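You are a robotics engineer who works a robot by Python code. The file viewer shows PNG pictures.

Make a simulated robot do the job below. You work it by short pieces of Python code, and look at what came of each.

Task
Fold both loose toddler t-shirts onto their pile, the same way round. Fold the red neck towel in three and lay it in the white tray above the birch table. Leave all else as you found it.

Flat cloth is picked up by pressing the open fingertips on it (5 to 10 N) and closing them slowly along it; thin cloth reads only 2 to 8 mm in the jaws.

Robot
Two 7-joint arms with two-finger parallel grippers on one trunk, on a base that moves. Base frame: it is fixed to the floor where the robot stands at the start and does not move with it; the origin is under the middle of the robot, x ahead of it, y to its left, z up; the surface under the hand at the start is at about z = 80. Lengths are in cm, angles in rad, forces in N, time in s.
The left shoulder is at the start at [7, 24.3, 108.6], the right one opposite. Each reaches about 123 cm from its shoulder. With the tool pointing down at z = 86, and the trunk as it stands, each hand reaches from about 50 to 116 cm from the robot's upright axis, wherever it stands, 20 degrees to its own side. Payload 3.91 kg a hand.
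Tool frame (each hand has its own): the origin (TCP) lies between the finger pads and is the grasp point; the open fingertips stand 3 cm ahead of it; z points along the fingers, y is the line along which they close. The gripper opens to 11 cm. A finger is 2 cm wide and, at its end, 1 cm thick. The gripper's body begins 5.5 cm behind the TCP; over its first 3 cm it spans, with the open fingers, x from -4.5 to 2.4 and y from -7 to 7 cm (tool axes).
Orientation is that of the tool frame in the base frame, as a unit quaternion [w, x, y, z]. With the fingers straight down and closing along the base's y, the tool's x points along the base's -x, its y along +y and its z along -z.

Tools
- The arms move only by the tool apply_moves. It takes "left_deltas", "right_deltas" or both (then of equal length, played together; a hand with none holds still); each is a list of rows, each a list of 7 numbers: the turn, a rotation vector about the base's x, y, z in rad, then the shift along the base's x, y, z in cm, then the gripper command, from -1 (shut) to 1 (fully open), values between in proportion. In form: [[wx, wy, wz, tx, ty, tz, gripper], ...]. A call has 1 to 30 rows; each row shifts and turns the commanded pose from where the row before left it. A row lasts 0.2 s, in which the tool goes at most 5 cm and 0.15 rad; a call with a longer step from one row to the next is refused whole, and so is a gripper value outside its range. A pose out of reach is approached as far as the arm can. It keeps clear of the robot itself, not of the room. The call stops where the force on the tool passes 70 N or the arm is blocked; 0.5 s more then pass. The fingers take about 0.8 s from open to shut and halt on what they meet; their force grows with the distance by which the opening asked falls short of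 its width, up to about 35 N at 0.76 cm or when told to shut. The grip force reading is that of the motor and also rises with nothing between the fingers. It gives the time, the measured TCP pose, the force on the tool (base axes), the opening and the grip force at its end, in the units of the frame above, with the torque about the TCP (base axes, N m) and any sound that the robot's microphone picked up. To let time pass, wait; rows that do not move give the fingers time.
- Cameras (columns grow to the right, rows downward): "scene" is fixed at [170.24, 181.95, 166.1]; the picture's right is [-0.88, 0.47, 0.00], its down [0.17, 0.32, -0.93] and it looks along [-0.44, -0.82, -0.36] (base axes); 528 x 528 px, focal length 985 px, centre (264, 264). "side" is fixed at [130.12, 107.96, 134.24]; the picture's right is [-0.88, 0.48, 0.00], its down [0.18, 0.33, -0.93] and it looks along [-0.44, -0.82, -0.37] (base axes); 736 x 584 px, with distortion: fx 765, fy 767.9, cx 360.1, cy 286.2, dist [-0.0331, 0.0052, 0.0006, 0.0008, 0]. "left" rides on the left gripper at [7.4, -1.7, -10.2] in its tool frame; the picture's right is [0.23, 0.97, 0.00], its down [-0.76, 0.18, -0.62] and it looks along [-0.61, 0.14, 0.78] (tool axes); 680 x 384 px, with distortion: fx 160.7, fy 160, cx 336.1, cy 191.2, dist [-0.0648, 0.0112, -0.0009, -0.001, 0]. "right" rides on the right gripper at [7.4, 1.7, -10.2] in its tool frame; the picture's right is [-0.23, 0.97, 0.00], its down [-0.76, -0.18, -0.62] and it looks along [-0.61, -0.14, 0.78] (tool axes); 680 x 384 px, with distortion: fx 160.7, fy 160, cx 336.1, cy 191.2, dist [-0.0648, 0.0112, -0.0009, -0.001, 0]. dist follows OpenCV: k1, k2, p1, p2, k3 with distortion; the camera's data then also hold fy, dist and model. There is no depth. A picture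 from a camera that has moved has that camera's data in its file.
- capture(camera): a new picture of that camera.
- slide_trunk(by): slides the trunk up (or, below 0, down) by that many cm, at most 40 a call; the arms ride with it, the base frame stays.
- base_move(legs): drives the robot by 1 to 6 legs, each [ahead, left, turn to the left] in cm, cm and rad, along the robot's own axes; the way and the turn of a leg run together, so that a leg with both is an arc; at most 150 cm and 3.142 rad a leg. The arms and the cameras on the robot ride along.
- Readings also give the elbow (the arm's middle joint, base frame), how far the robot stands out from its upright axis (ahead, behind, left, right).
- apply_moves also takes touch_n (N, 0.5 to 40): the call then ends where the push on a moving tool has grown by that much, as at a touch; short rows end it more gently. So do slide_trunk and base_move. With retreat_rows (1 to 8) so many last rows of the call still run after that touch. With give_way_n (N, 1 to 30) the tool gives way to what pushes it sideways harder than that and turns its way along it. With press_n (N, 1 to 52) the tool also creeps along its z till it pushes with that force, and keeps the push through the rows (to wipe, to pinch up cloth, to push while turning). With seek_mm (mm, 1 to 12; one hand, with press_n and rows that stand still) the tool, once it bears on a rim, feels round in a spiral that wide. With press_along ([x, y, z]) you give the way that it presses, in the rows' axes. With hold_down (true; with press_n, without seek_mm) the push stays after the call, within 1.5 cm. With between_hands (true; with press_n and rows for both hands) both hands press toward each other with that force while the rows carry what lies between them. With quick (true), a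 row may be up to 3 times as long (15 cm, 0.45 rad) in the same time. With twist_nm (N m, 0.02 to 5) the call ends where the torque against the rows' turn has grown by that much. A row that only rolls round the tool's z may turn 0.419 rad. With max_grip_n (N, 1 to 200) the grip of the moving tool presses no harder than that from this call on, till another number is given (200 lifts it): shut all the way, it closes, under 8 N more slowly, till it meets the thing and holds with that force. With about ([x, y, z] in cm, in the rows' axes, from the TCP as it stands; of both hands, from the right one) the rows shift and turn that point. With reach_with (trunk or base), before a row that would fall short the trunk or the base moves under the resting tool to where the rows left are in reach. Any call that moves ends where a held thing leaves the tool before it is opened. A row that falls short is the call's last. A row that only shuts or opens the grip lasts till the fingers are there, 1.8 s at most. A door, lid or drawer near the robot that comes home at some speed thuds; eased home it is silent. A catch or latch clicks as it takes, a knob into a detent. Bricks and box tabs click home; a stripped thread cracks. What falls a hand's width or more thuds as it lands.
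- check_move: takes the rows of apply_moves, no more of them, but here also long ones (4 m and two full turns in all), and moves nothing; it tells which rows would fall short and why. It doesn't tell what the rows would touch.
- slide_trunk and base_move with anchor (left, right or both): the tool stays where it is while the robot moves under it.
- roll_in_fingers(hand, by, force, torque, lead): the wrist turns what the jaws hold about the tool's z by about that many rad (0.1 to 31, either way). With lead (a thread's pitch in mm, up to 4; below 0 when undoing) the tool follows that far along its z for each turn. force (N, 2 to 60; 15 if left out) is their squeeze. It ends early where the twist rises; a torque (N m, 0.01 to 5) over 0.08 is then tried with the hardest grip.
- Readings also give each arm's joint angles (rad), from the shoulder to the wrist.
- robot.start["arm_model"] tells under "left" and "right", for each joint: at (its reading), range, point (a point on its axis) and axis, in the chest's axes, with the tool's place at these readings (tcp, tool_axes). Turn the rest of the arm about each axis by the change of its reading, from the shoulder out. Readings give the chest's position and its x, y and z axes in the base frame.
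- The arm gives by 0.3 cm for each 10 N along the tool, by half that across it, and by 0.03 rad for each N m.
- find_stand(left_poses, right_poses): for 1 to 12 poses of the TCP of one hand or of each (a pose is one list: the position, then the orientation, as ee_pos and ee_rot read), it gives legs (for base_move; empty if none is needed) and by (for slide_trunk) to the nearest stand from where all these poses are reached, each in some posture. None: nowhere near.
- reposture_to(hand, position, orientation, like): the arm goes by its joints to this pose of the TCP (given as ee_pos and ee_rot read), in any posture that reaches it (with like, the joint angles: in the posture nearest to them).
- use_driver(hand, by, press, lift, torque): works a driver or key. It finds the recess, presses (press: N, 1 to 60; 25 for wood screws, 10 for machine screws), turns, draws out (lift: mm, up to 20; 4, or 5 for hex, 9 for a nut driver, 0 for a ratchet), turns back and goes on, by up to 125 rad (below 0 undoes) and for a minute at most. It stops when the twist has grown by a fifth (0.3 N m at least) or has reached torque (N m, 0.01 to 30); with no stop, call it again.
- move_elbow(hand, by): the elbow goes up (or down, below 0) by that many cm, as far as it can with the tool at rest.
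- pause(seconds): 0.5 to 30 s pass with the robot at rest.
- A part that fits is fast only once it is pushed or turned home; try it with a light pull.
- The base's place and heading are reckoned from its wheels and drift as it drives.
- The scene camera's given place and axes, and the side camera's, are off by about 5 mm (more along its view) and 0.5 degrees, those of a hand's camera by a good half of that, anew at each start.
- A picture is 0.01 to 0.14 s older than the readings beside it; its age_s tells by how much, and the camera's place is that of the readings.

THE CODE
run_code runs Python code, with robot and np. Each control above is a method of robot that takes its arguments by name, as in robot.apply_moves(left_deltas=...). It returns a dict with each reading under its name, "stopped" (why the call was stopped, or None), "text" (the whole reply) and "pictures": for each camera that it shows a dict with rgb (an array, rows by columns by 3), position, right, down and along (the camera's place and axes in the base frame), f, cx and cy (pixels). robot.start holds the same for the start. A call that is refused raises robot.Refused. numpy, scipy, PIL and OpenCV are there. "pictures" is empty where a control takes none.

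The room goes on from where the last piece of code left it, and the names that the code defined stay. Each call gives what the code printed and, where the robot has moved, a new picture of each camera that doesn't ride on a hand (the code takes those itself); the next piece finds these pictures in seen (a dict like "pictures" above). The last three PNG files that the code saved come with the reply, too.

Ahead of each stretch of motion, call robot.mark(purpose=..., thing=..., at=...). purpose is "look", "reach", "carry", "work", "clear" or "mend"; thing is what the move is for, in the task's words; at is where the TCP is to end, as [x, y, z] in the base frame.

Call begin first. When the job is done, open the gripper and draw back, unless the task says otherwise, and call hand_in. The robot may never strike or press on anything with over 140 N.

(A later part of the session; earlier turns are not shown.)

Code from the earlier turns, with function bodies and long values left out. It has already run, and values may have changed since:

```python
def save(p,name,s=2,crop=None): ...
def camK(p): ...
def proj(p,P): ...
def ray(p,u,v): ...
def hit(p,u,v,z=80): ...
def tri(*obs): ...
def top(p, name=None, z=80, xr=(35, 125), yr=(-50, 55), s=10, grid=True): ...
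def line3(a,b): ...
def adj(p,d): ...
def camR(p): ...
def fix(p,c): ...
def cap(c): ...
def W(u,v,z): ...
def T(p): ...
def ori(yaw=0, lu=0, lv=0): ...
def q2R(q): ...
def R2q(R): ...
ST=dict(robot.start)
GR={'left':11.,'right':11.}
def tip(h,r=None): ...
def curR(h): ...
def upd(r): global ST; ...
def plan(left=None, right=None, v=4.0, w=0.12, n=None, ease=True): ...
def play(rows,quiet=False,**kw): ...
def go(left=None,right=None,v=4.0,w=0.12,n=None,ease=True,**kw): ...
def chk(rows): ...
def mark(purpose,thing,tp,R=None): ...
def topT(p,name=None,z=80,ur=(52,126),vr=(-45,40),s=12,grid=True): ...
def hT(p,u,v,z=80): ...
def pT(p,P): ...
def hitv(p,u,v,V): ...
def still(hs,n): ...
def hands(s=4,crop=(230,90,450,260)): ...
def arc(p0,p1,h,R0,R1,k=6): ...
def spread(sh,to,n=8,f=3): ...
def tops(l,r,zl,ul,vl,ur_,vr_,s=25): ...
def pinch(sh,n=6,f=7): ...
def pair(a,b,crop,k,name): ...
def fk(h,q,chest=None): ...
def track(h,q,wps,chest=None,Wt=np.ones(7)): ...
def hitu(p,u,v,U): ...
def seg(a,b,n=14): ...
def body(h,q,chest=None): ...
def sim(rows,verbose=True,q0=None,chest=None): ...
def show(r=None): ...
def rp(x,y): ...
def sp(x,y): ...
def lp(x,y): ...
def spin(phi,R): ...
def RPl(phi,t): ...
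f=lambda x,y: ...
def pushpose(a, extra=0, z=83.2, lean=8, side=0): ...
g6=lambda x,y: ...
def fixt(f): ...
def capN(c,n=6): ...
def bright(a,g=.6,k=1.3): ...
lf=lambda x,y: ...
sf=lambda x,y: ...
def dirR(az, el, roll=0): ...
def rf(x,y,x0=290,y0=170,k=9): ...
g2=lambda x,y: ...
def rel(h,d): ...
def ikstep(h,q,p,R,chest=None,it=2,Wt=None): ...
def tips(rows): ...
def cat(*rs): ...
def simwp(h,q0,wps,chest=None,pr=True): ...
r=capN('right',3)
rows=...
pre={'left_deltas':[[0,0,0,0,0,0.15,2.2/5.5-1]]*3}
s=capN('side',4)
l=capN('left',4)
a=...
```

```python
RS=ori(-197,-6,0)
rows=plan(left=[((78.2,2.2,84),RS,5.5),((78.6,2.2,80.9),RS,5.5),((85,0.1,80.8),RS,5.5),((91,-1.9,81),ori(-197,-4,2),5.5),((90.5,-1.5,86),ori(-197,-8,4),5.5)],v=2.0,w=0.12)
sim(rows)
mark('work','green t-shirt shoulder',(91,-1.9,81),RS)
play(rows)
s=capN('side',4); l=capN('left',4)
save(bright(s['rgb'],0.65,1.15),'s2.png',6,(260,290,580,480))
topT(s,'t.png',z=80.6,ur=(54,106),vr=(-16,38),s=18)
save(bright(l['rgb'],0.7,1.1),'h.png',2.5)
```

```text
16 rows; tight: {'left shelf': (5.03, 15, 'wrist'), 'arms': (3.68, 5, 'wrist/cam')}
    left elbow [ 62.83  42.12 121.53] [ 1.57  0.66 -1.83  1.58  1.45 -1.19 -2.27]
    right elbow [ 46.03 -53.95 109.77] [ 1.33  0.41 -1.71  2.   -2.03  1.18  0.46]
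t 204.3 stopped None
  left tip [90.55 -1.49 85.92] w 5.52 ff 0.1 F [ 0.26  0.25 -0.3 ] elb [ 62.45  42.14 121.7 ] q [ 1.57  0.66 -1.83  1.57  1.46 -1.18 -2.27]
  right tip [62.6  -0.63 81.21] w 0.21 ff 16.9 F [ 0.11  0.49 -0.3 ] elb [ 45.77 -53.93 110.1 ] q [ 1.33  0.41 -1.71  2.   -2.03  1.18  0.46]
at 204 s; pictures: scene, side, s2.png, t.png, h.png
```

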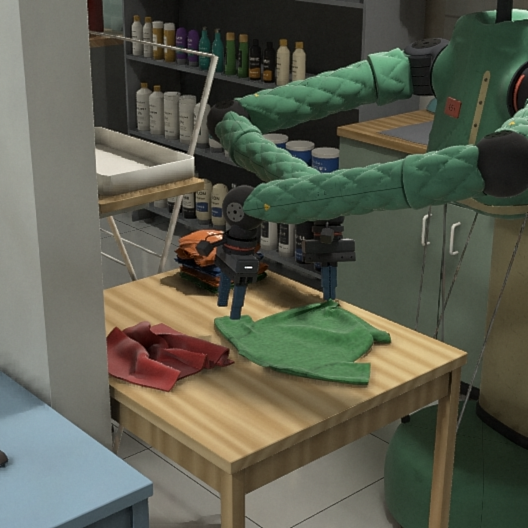

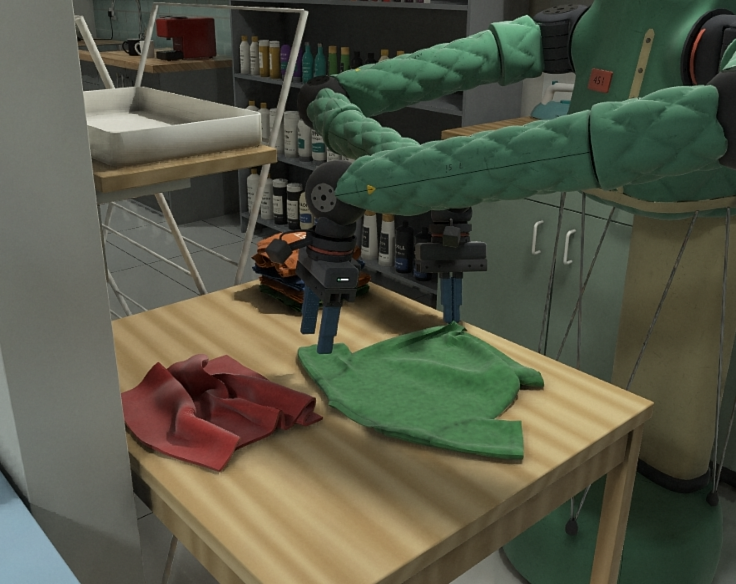

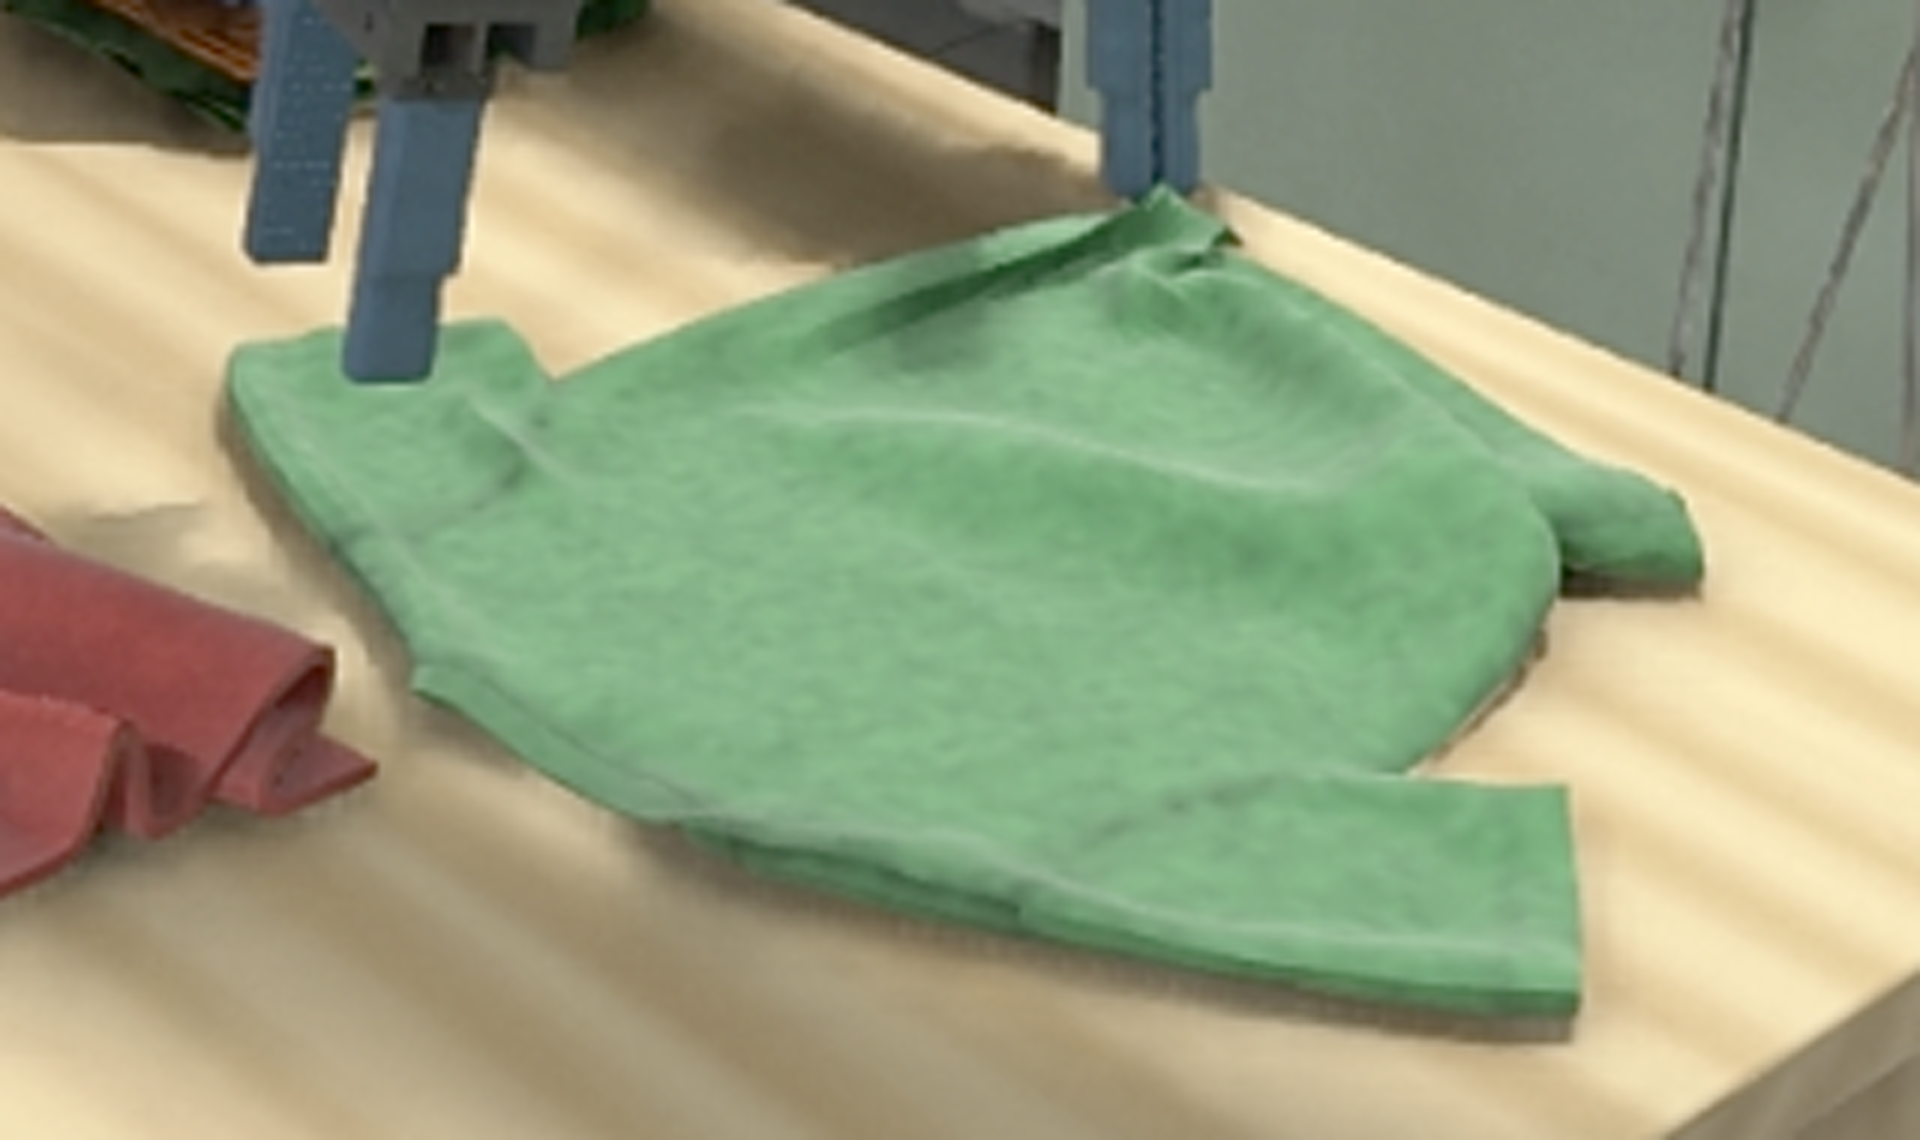

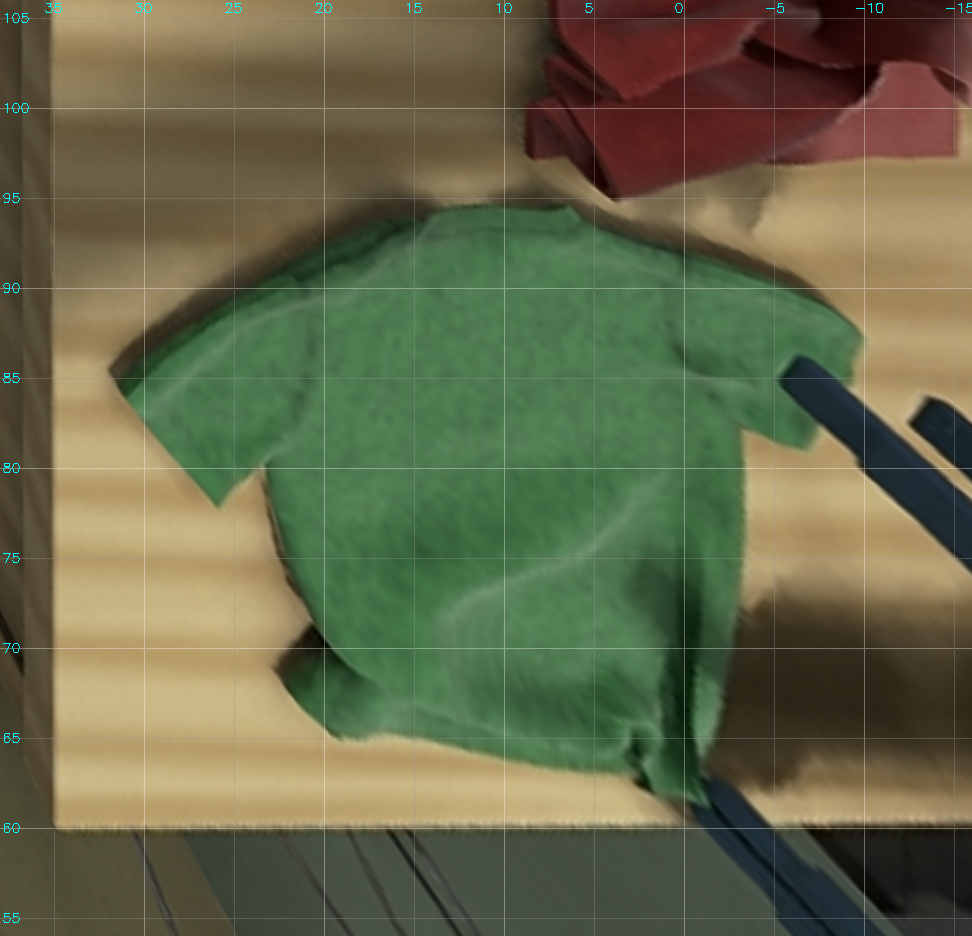

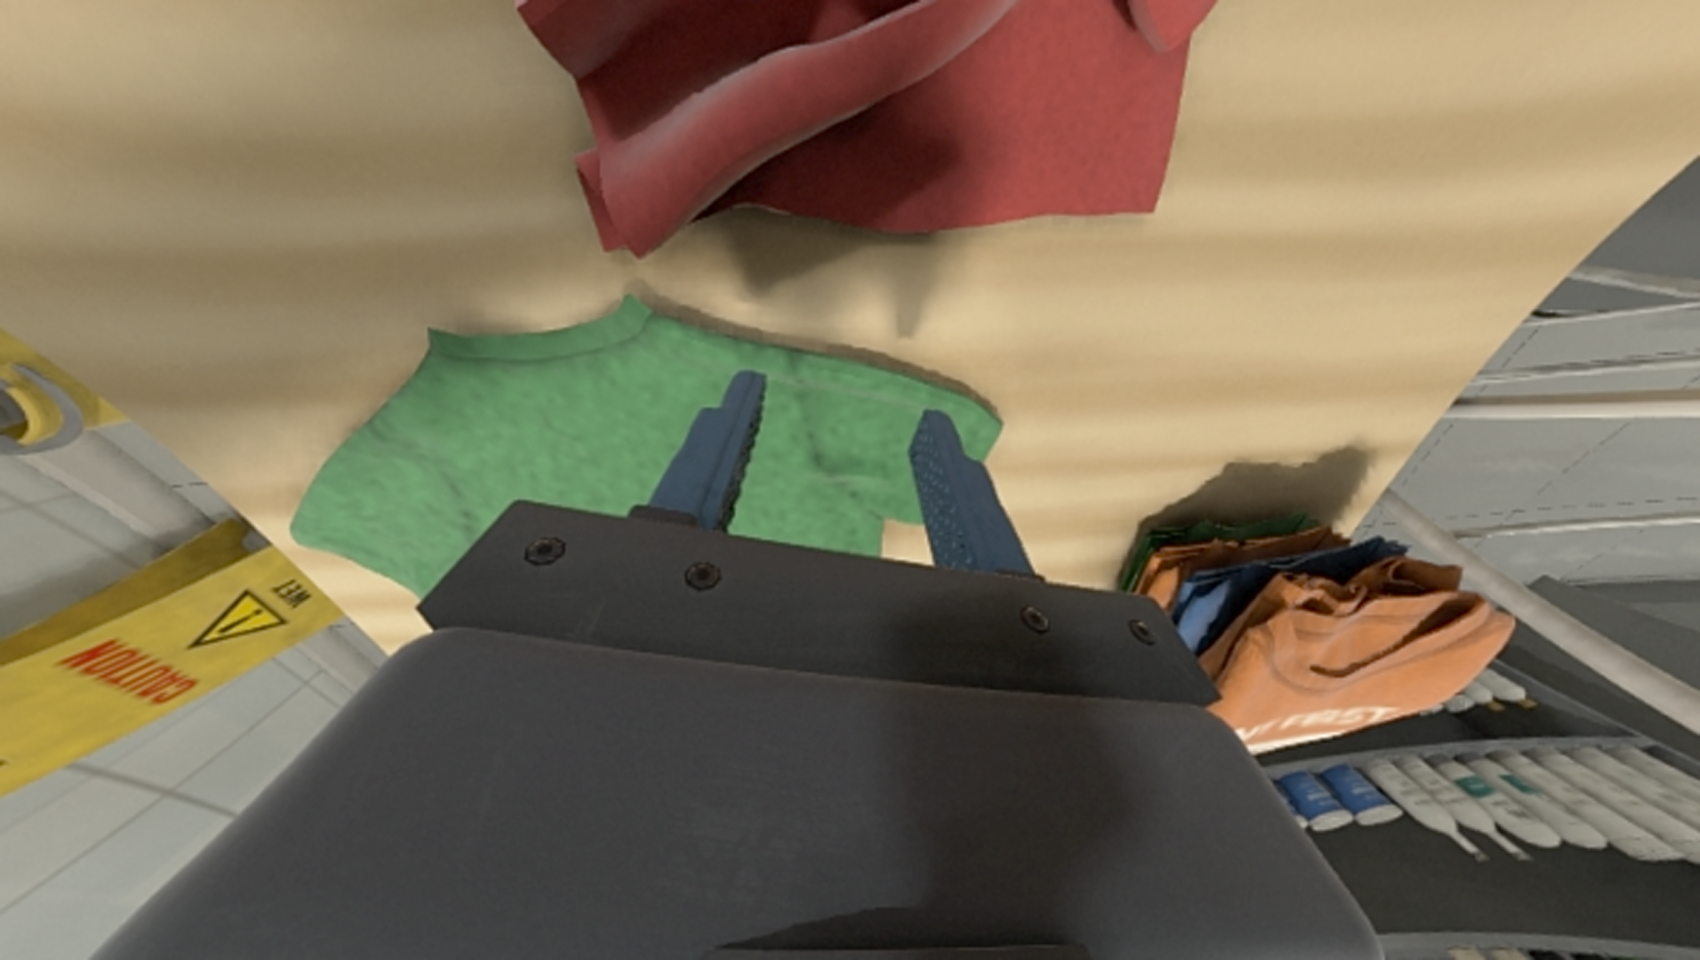

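```python
mark('work','green t-shirt hem corner',(62.4,-3.6,81),ori(-119,-5,-5))
rows=plan(left=[((89,5,88.5),ori(-184,-8,4),4.6)],right=[((62.3,-3.6,80.9),ori(-119,-5,-5),None)],v=1.6,w=0.12)
sim(rows);play(rows,quiet=True)
mark('reach','green t-shirt left side',(66.5,19.8,85),ori(-45,0,0))
rows=plan(left=[((88,9,88.7),ori(-176,-7,3),4.2),((86.5,14,88.7),ori(-167,-5,2),3.6),((84.5,22,87.5),ori(-152,-2,1),3),((82.6,27.6,84.6),ori(-142,0,0),2.6)],
          right=[((62.3,-3.6,81.1),None,2.0),((62.5,-3.4,84.5),ori(-112,-5,-8),2.2),((64.5,9,87.5),ori(-78,-4,-10),2.4),((66,19.5,85.5),ori(-45,0,0),2.4)],v=3.2,w=0.13)
for x_ in rows['right_deltas']: x_[6]=max(x_[6],2.0/5.5-1)
print(robot.check_move(**rows)['text'][:200]);sim(rows)
```

```text
6 rows; tight: {'left shelf': (5.09, 0, 'wrist')}
    left elbow [ 60.02  48.16 122.89] [ 1.6   0.79 -1.83  1.68  1.46 -1.21 -2.07]
    right elbow [ 47.34 -53.08 112.67] [ 1.39  0.39 -1.76  1.97 -1.91  1.3   0.34]
every row is in reach
14 rows; tight: {'right rack': (2.44, 8, 'upper'), 'arms': (6.14, 13, 'fore/wrist')}
    left elbow [ 48.84  62.35 121.91] [ 1.59  1.12 -1.88  1.78  1.51 -1.28 -1.59]
    right elbow [ 55.81 -28.8  117.8 ] [ 1.5  -0.08 -1.77  1.57 -1.65  1.37 -0.91]
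at 206 s; pictures: scene, side
```

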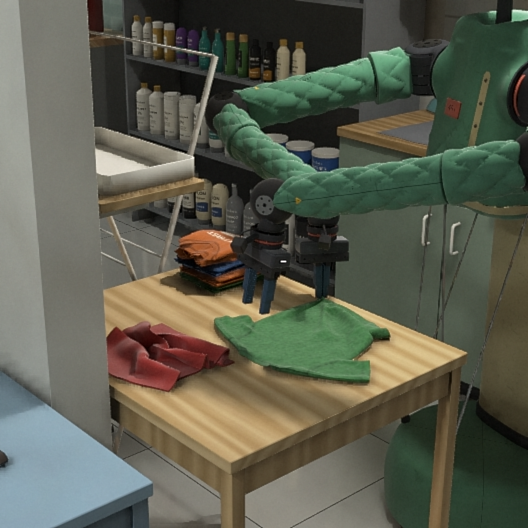

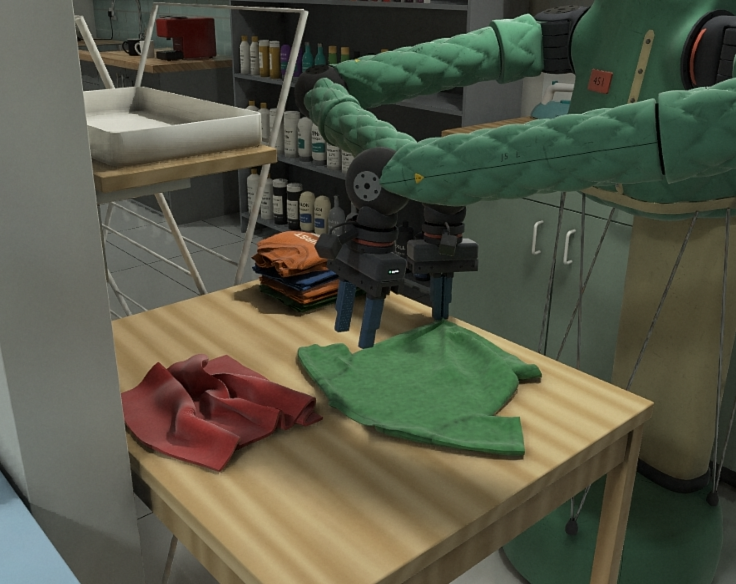

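```python
rows=plan(left=[((88,9,88.7),ori(-176,-7,3),4.2),((86.5,14,88.7),ori(-167,-5,2),3.6),((84.5,22,87.5),ori(-152,-2,1),3),((82.6,27.6,84.6),ori(-142,0,0),2.6)],
          right=[((62.3,-3.6,81.1),None,2.0),((62.3,-3.4,84),ori(-113,-8,-16),2.2),((63.5,10,85.6),ori(-80,-8,-26),2.4),((65.6,19,85.3),ori(-45,-2,-6),2.4)],v=3.2,w=0.13)
for x_ in rows['right_deltas']: x_[6]=max(x_[6],2.0/5.5-1)
sim(rows)
pre={'right_deltas':[[0,0,0,0,0,0,2.0/5.5-1]]*1,'left_deltas':[[0,0,0,0,0,0,GR['left']/5.5-1]]*1}
play(cat(pre,rows))
s=capN('side',4); l=capN('left',4); r=capN('right',4)
save(bright(s['rgb'],0.65,1.15),'s2.png',6,(280,290,600,480))
topT(r,'t.png',z=81,ur=(56,84),vr=(4,32),s=36)
topT(l,'t2.png',z=80.6,ur=(72,98),vr=(12,36),s=36)
```

```text
14 rows; tight: {'right rack': (3.07, 10, 'upper')}
    left elbow [ 48.84  62.35 121.91] [ 1.59  1.12 -1.88  1.78  1.51 -1.28 -1.59]
    right elbow [ 55.63 -31.51 118.73] [ 1.52 -0.03 -1.79  1.64 -1.67  1.24 -0.88]
t 210.5 stopped None
  left tip [82.6  27.59 84.61] w 2.55 ff 0.0 F [ 0.1  -0.02 -0.2 ] elb [ 48.58  62.23 122.  ] q [ 1.59  1.12 -1.88  1.78  1.5  -1.28 -1.58]
  right tip [65.58 19.1  85.31] w 2.31 ff 0.1 F [0.02 0.1  0.5 ] elb [ 55.22 -31.76 118.8 ] q [ 1.52 -0.03 -1.79  1.65 -1.68  1.24 -0.87]
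at 211 s; pictures: scene, side, s2.png, t.png, t2.png
```

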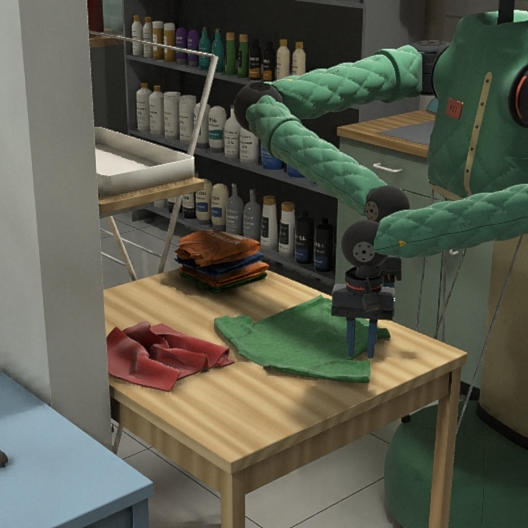

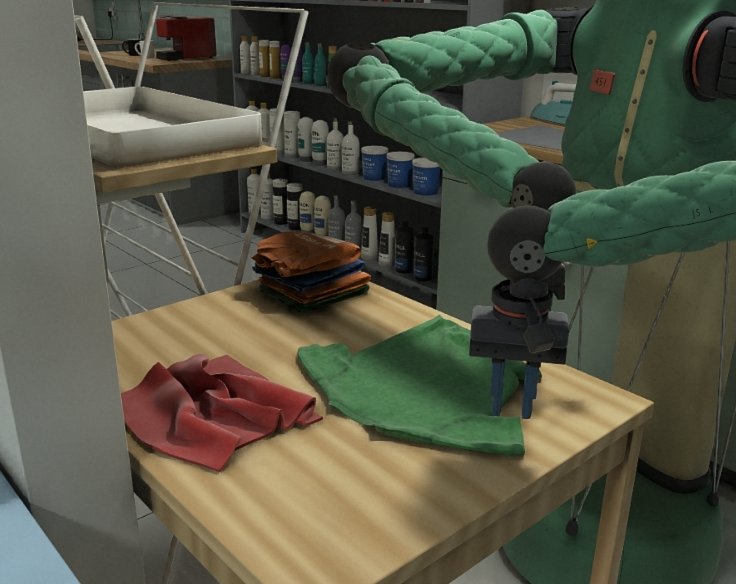

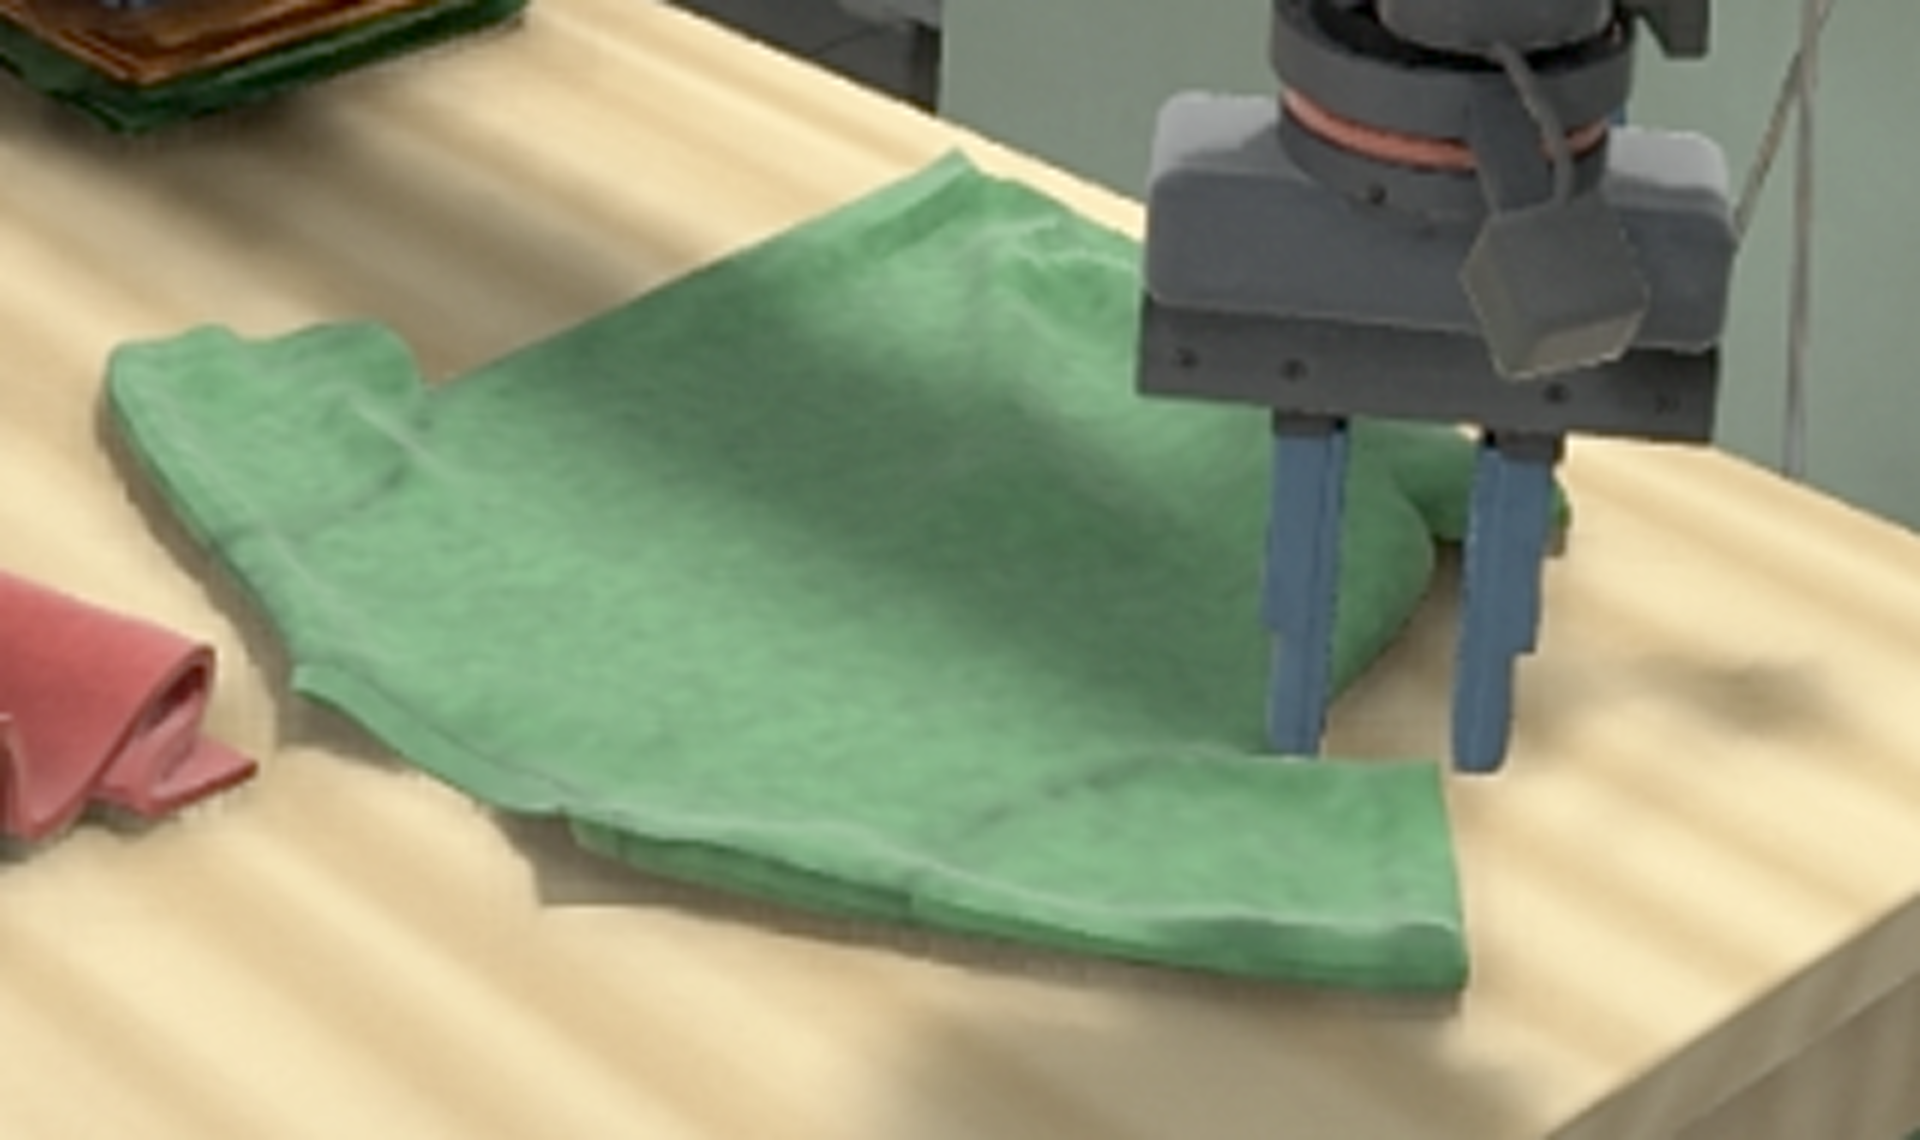

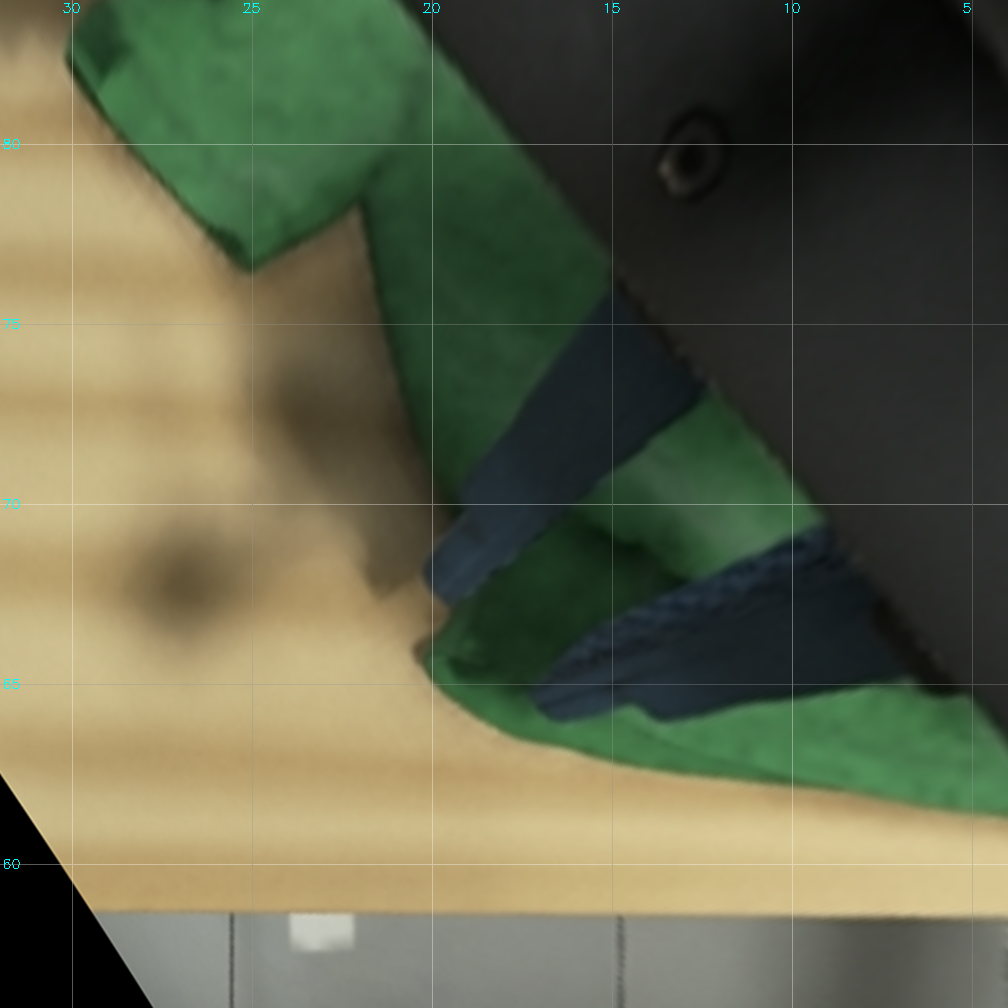

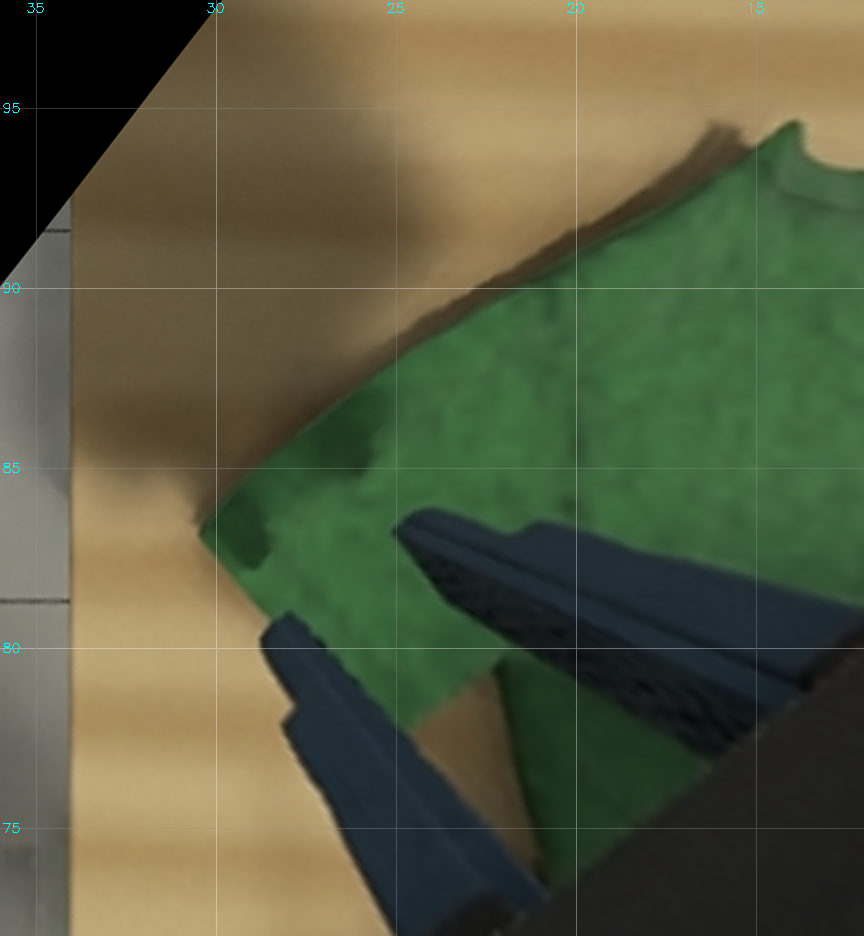

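```python
print([k for k in ST if 'lean' in k or 'stopped in' in k])
for k in [k for k in ST if 'lean' in k or 'stopped in' in k]: del ST[k]
print(ST['text'][-300:])
save(bright(r['rgb'],0.55,1.25),'r2.png',7,(230,70,480,240))
X,e=tri((s,280+1568/6,290+520/6),(r,*pT(r,(65.8,20.2,81))));print(T(X),e)
```

```text
['the right forearm leant on something, up to 14 N', 'stopped in row 6 (left hand)']
nts allow a turn about the tool's z of: [4.363, -2.094]
trunk travel left (down, up): [-67.1, 26.9]
robot x, y, heading: [-0.34, 0.13, 0.001]
stands out: [81.0, 27.0, 81.0, 31.0]
chest position: [1.19, 0.64, 122.41]
chest axes: [[1.0, 0.0, -0.0097], [-0.0001, 1.0, -0.0052], [0.0097, 0.0052, 0.9999]]
[65.87 20.21 80.53] [0.11864333368012743, 0.11864333368011645]
at 211 s; pictures: r2.png
```

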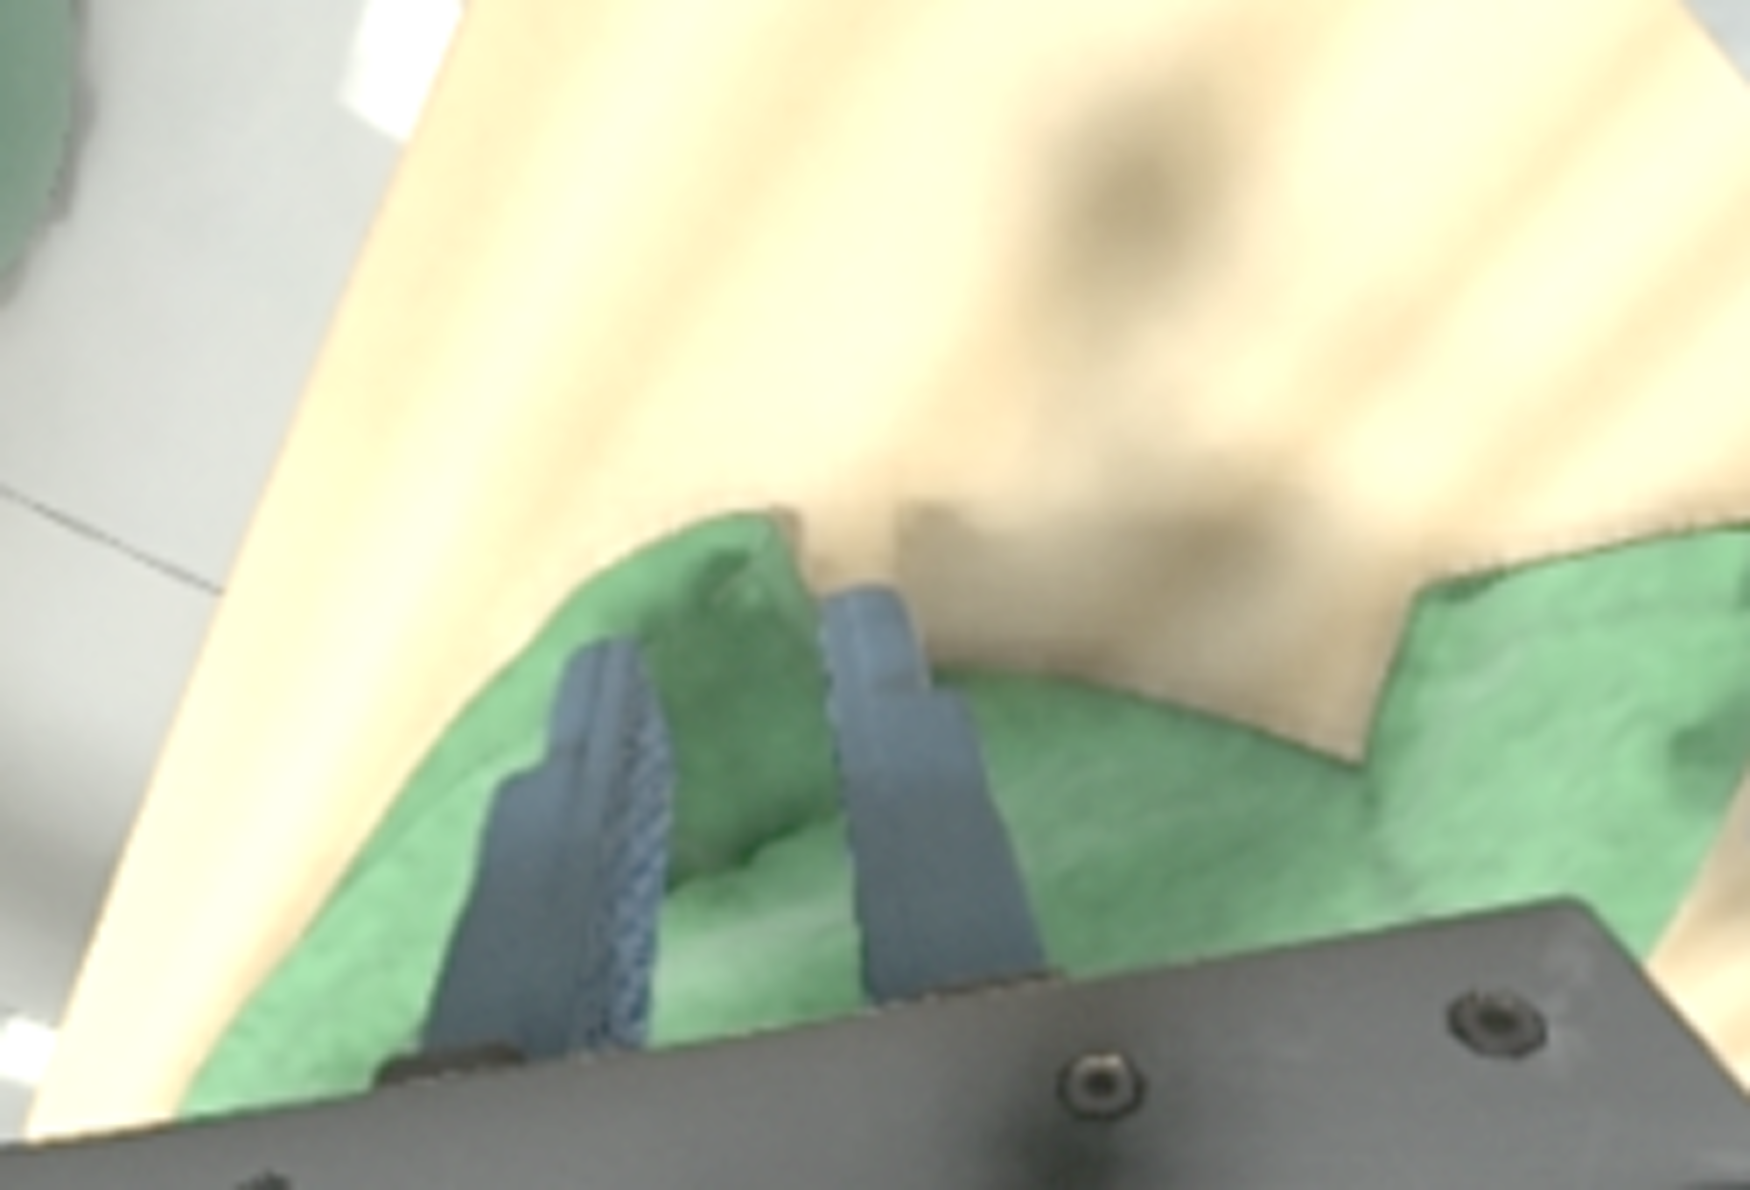

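```python
mark('reach','green t-shirt left cuff and hem corner',(82.7,26.4,80.3),ori(-135))
go(left=[((82.7,26.4,82.2),ori(-135),2.5),((82.7,26.4,80.6),ori(-135),2.5)],right=[((65.55,17.5,83),ori(-35),2.4),((65.55,17.4,80.6),ori(-34),2.4)],v=1.6,w=0.1)
play(still(['left','right'],3),press_n=7)
pinch({'left':(0.76,-0.76,0),'right':(-0.58,-0.87,0)})
l,r=hands(5,(250,80,430,220))
```

```text
t 211.9 stopped None
  left tip [82.68 26.4  80.59] w 2.55 ff 0.1 F [ 0.08 -0.12  0.  ] elb [ 49.85  61.03 120.3 ] q [ 1.54  1.08 -1.88  1.76  1.48 -1.23 -1.45]
  right tip [65.53 17.35 80.63] w 2.31 ff 0.1 F [0.02 0.1  0.1 ] elb [ 55.27 -30.13 117.6 ] q [ 1.5  -0.06 -1.86  1.59 -1.67  1.29 -1.09]
t 212.8 stopped None
  left tip [82.67 26.36 80.21] w 2.55 ff 0.0 F [ 0.66 -0.25  7.9 ] elb [ 49.93  60.91 120.1 ] q [ 1.53  1.08 -1.88  1.75  1.48 -1.23 -1.45]
  right tip [65.55 17.42 80.19] w 2.31 ff 0.0 F [ 0.74 -1.29  6.2 ] elb [ 55.32 -29.94 117.3 ] q [ 1.49 -0.07 -1.86  1.59 -1.67  1.28 -1.09]
t 219.5 stopped None
  left tip [83.46 25.6  80.21] w 0.36 ff 14.0 F [-0.53  1.76  6.9 ] elb [ 50.68  60.13 120.  ] q [ 1.52  1.06 -1.88  1.73  1.48 -1.23 -1.45]
  right tip [64.97 16.64 80.2 ] w 0.21 ff 15.4 F [1.64 1.38 8.2 ] elb [ 55.22 -30.84 117.3 ] q [ 1.5  -0.05 -1.87  1.61 -1.68  1.28 -1.08]
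at 219 s; pictures: scene, side, h.png
```

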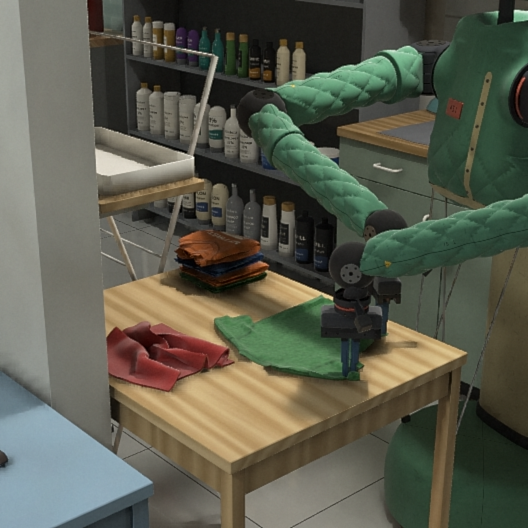

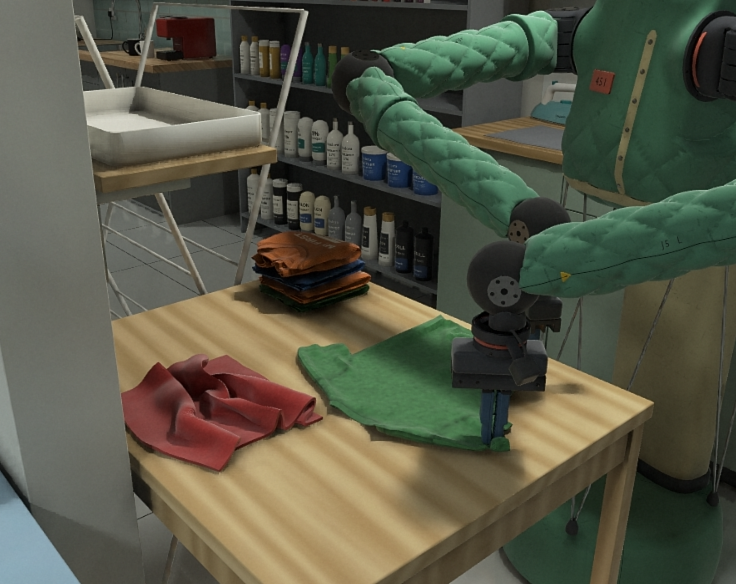

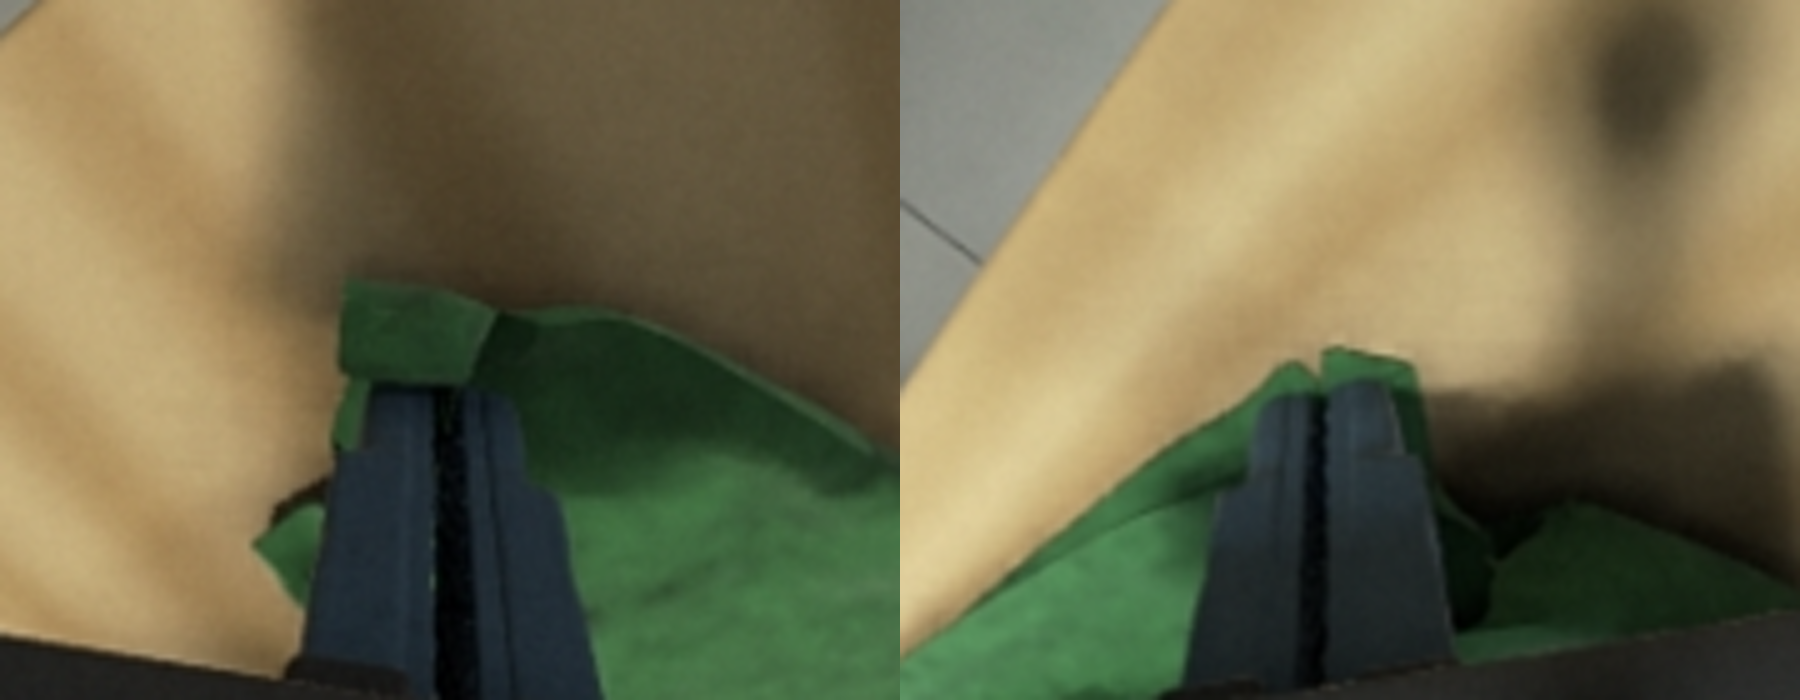

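```python
mark('work','green t-shirt hem corner',(59.8,18.4,81.6),ori(3))
go(left=[((83.46,25.7,80.8),None,None),((83.4,25.9,81),None,None),((83.4,26,81.2),None,None)],right=[((64.3,17,82),ori(-26),None),((61.8,18.2,83),ori(-10),None),((59.8,18.5,81.8),ori(3),None)],v=1.5,w=0.11)
s=capN('side',4); r=capN('right',4)
save(bright(s['rgb'],0.65,1.15),'s2.png',6,(280,290,600,480))
topT(r,'t.png',z=80.8,ur=(54,84),vr=(-10,32),s=26)
save(bright(r['rgb'],0.6,1.15),'r2.png',2.8)
```

```text
t 221.4 stopped None
  left tip [83.37 25.99 80.87] w 0.36 ff 14.1 F [ 0.15 -0.24 -0.1 ] elb [ 50.35  60.5  120.2 ] q [ 1.53  1.07 -1.87  1.74  1.49 -1.24 -1.45]
  right tip [59.75 18.42 81.54] w 0.21 ff 14.5 F [0.31 0.03 0.1 ] elb [ 55.5  -29.57 118.9 ] q [ 1.52 -0.07 -1.87  1.71 -1.67  1.29 -1.6 ]
at 221 s; pictures: scene, side, s2.png, t.png, r2.png
```

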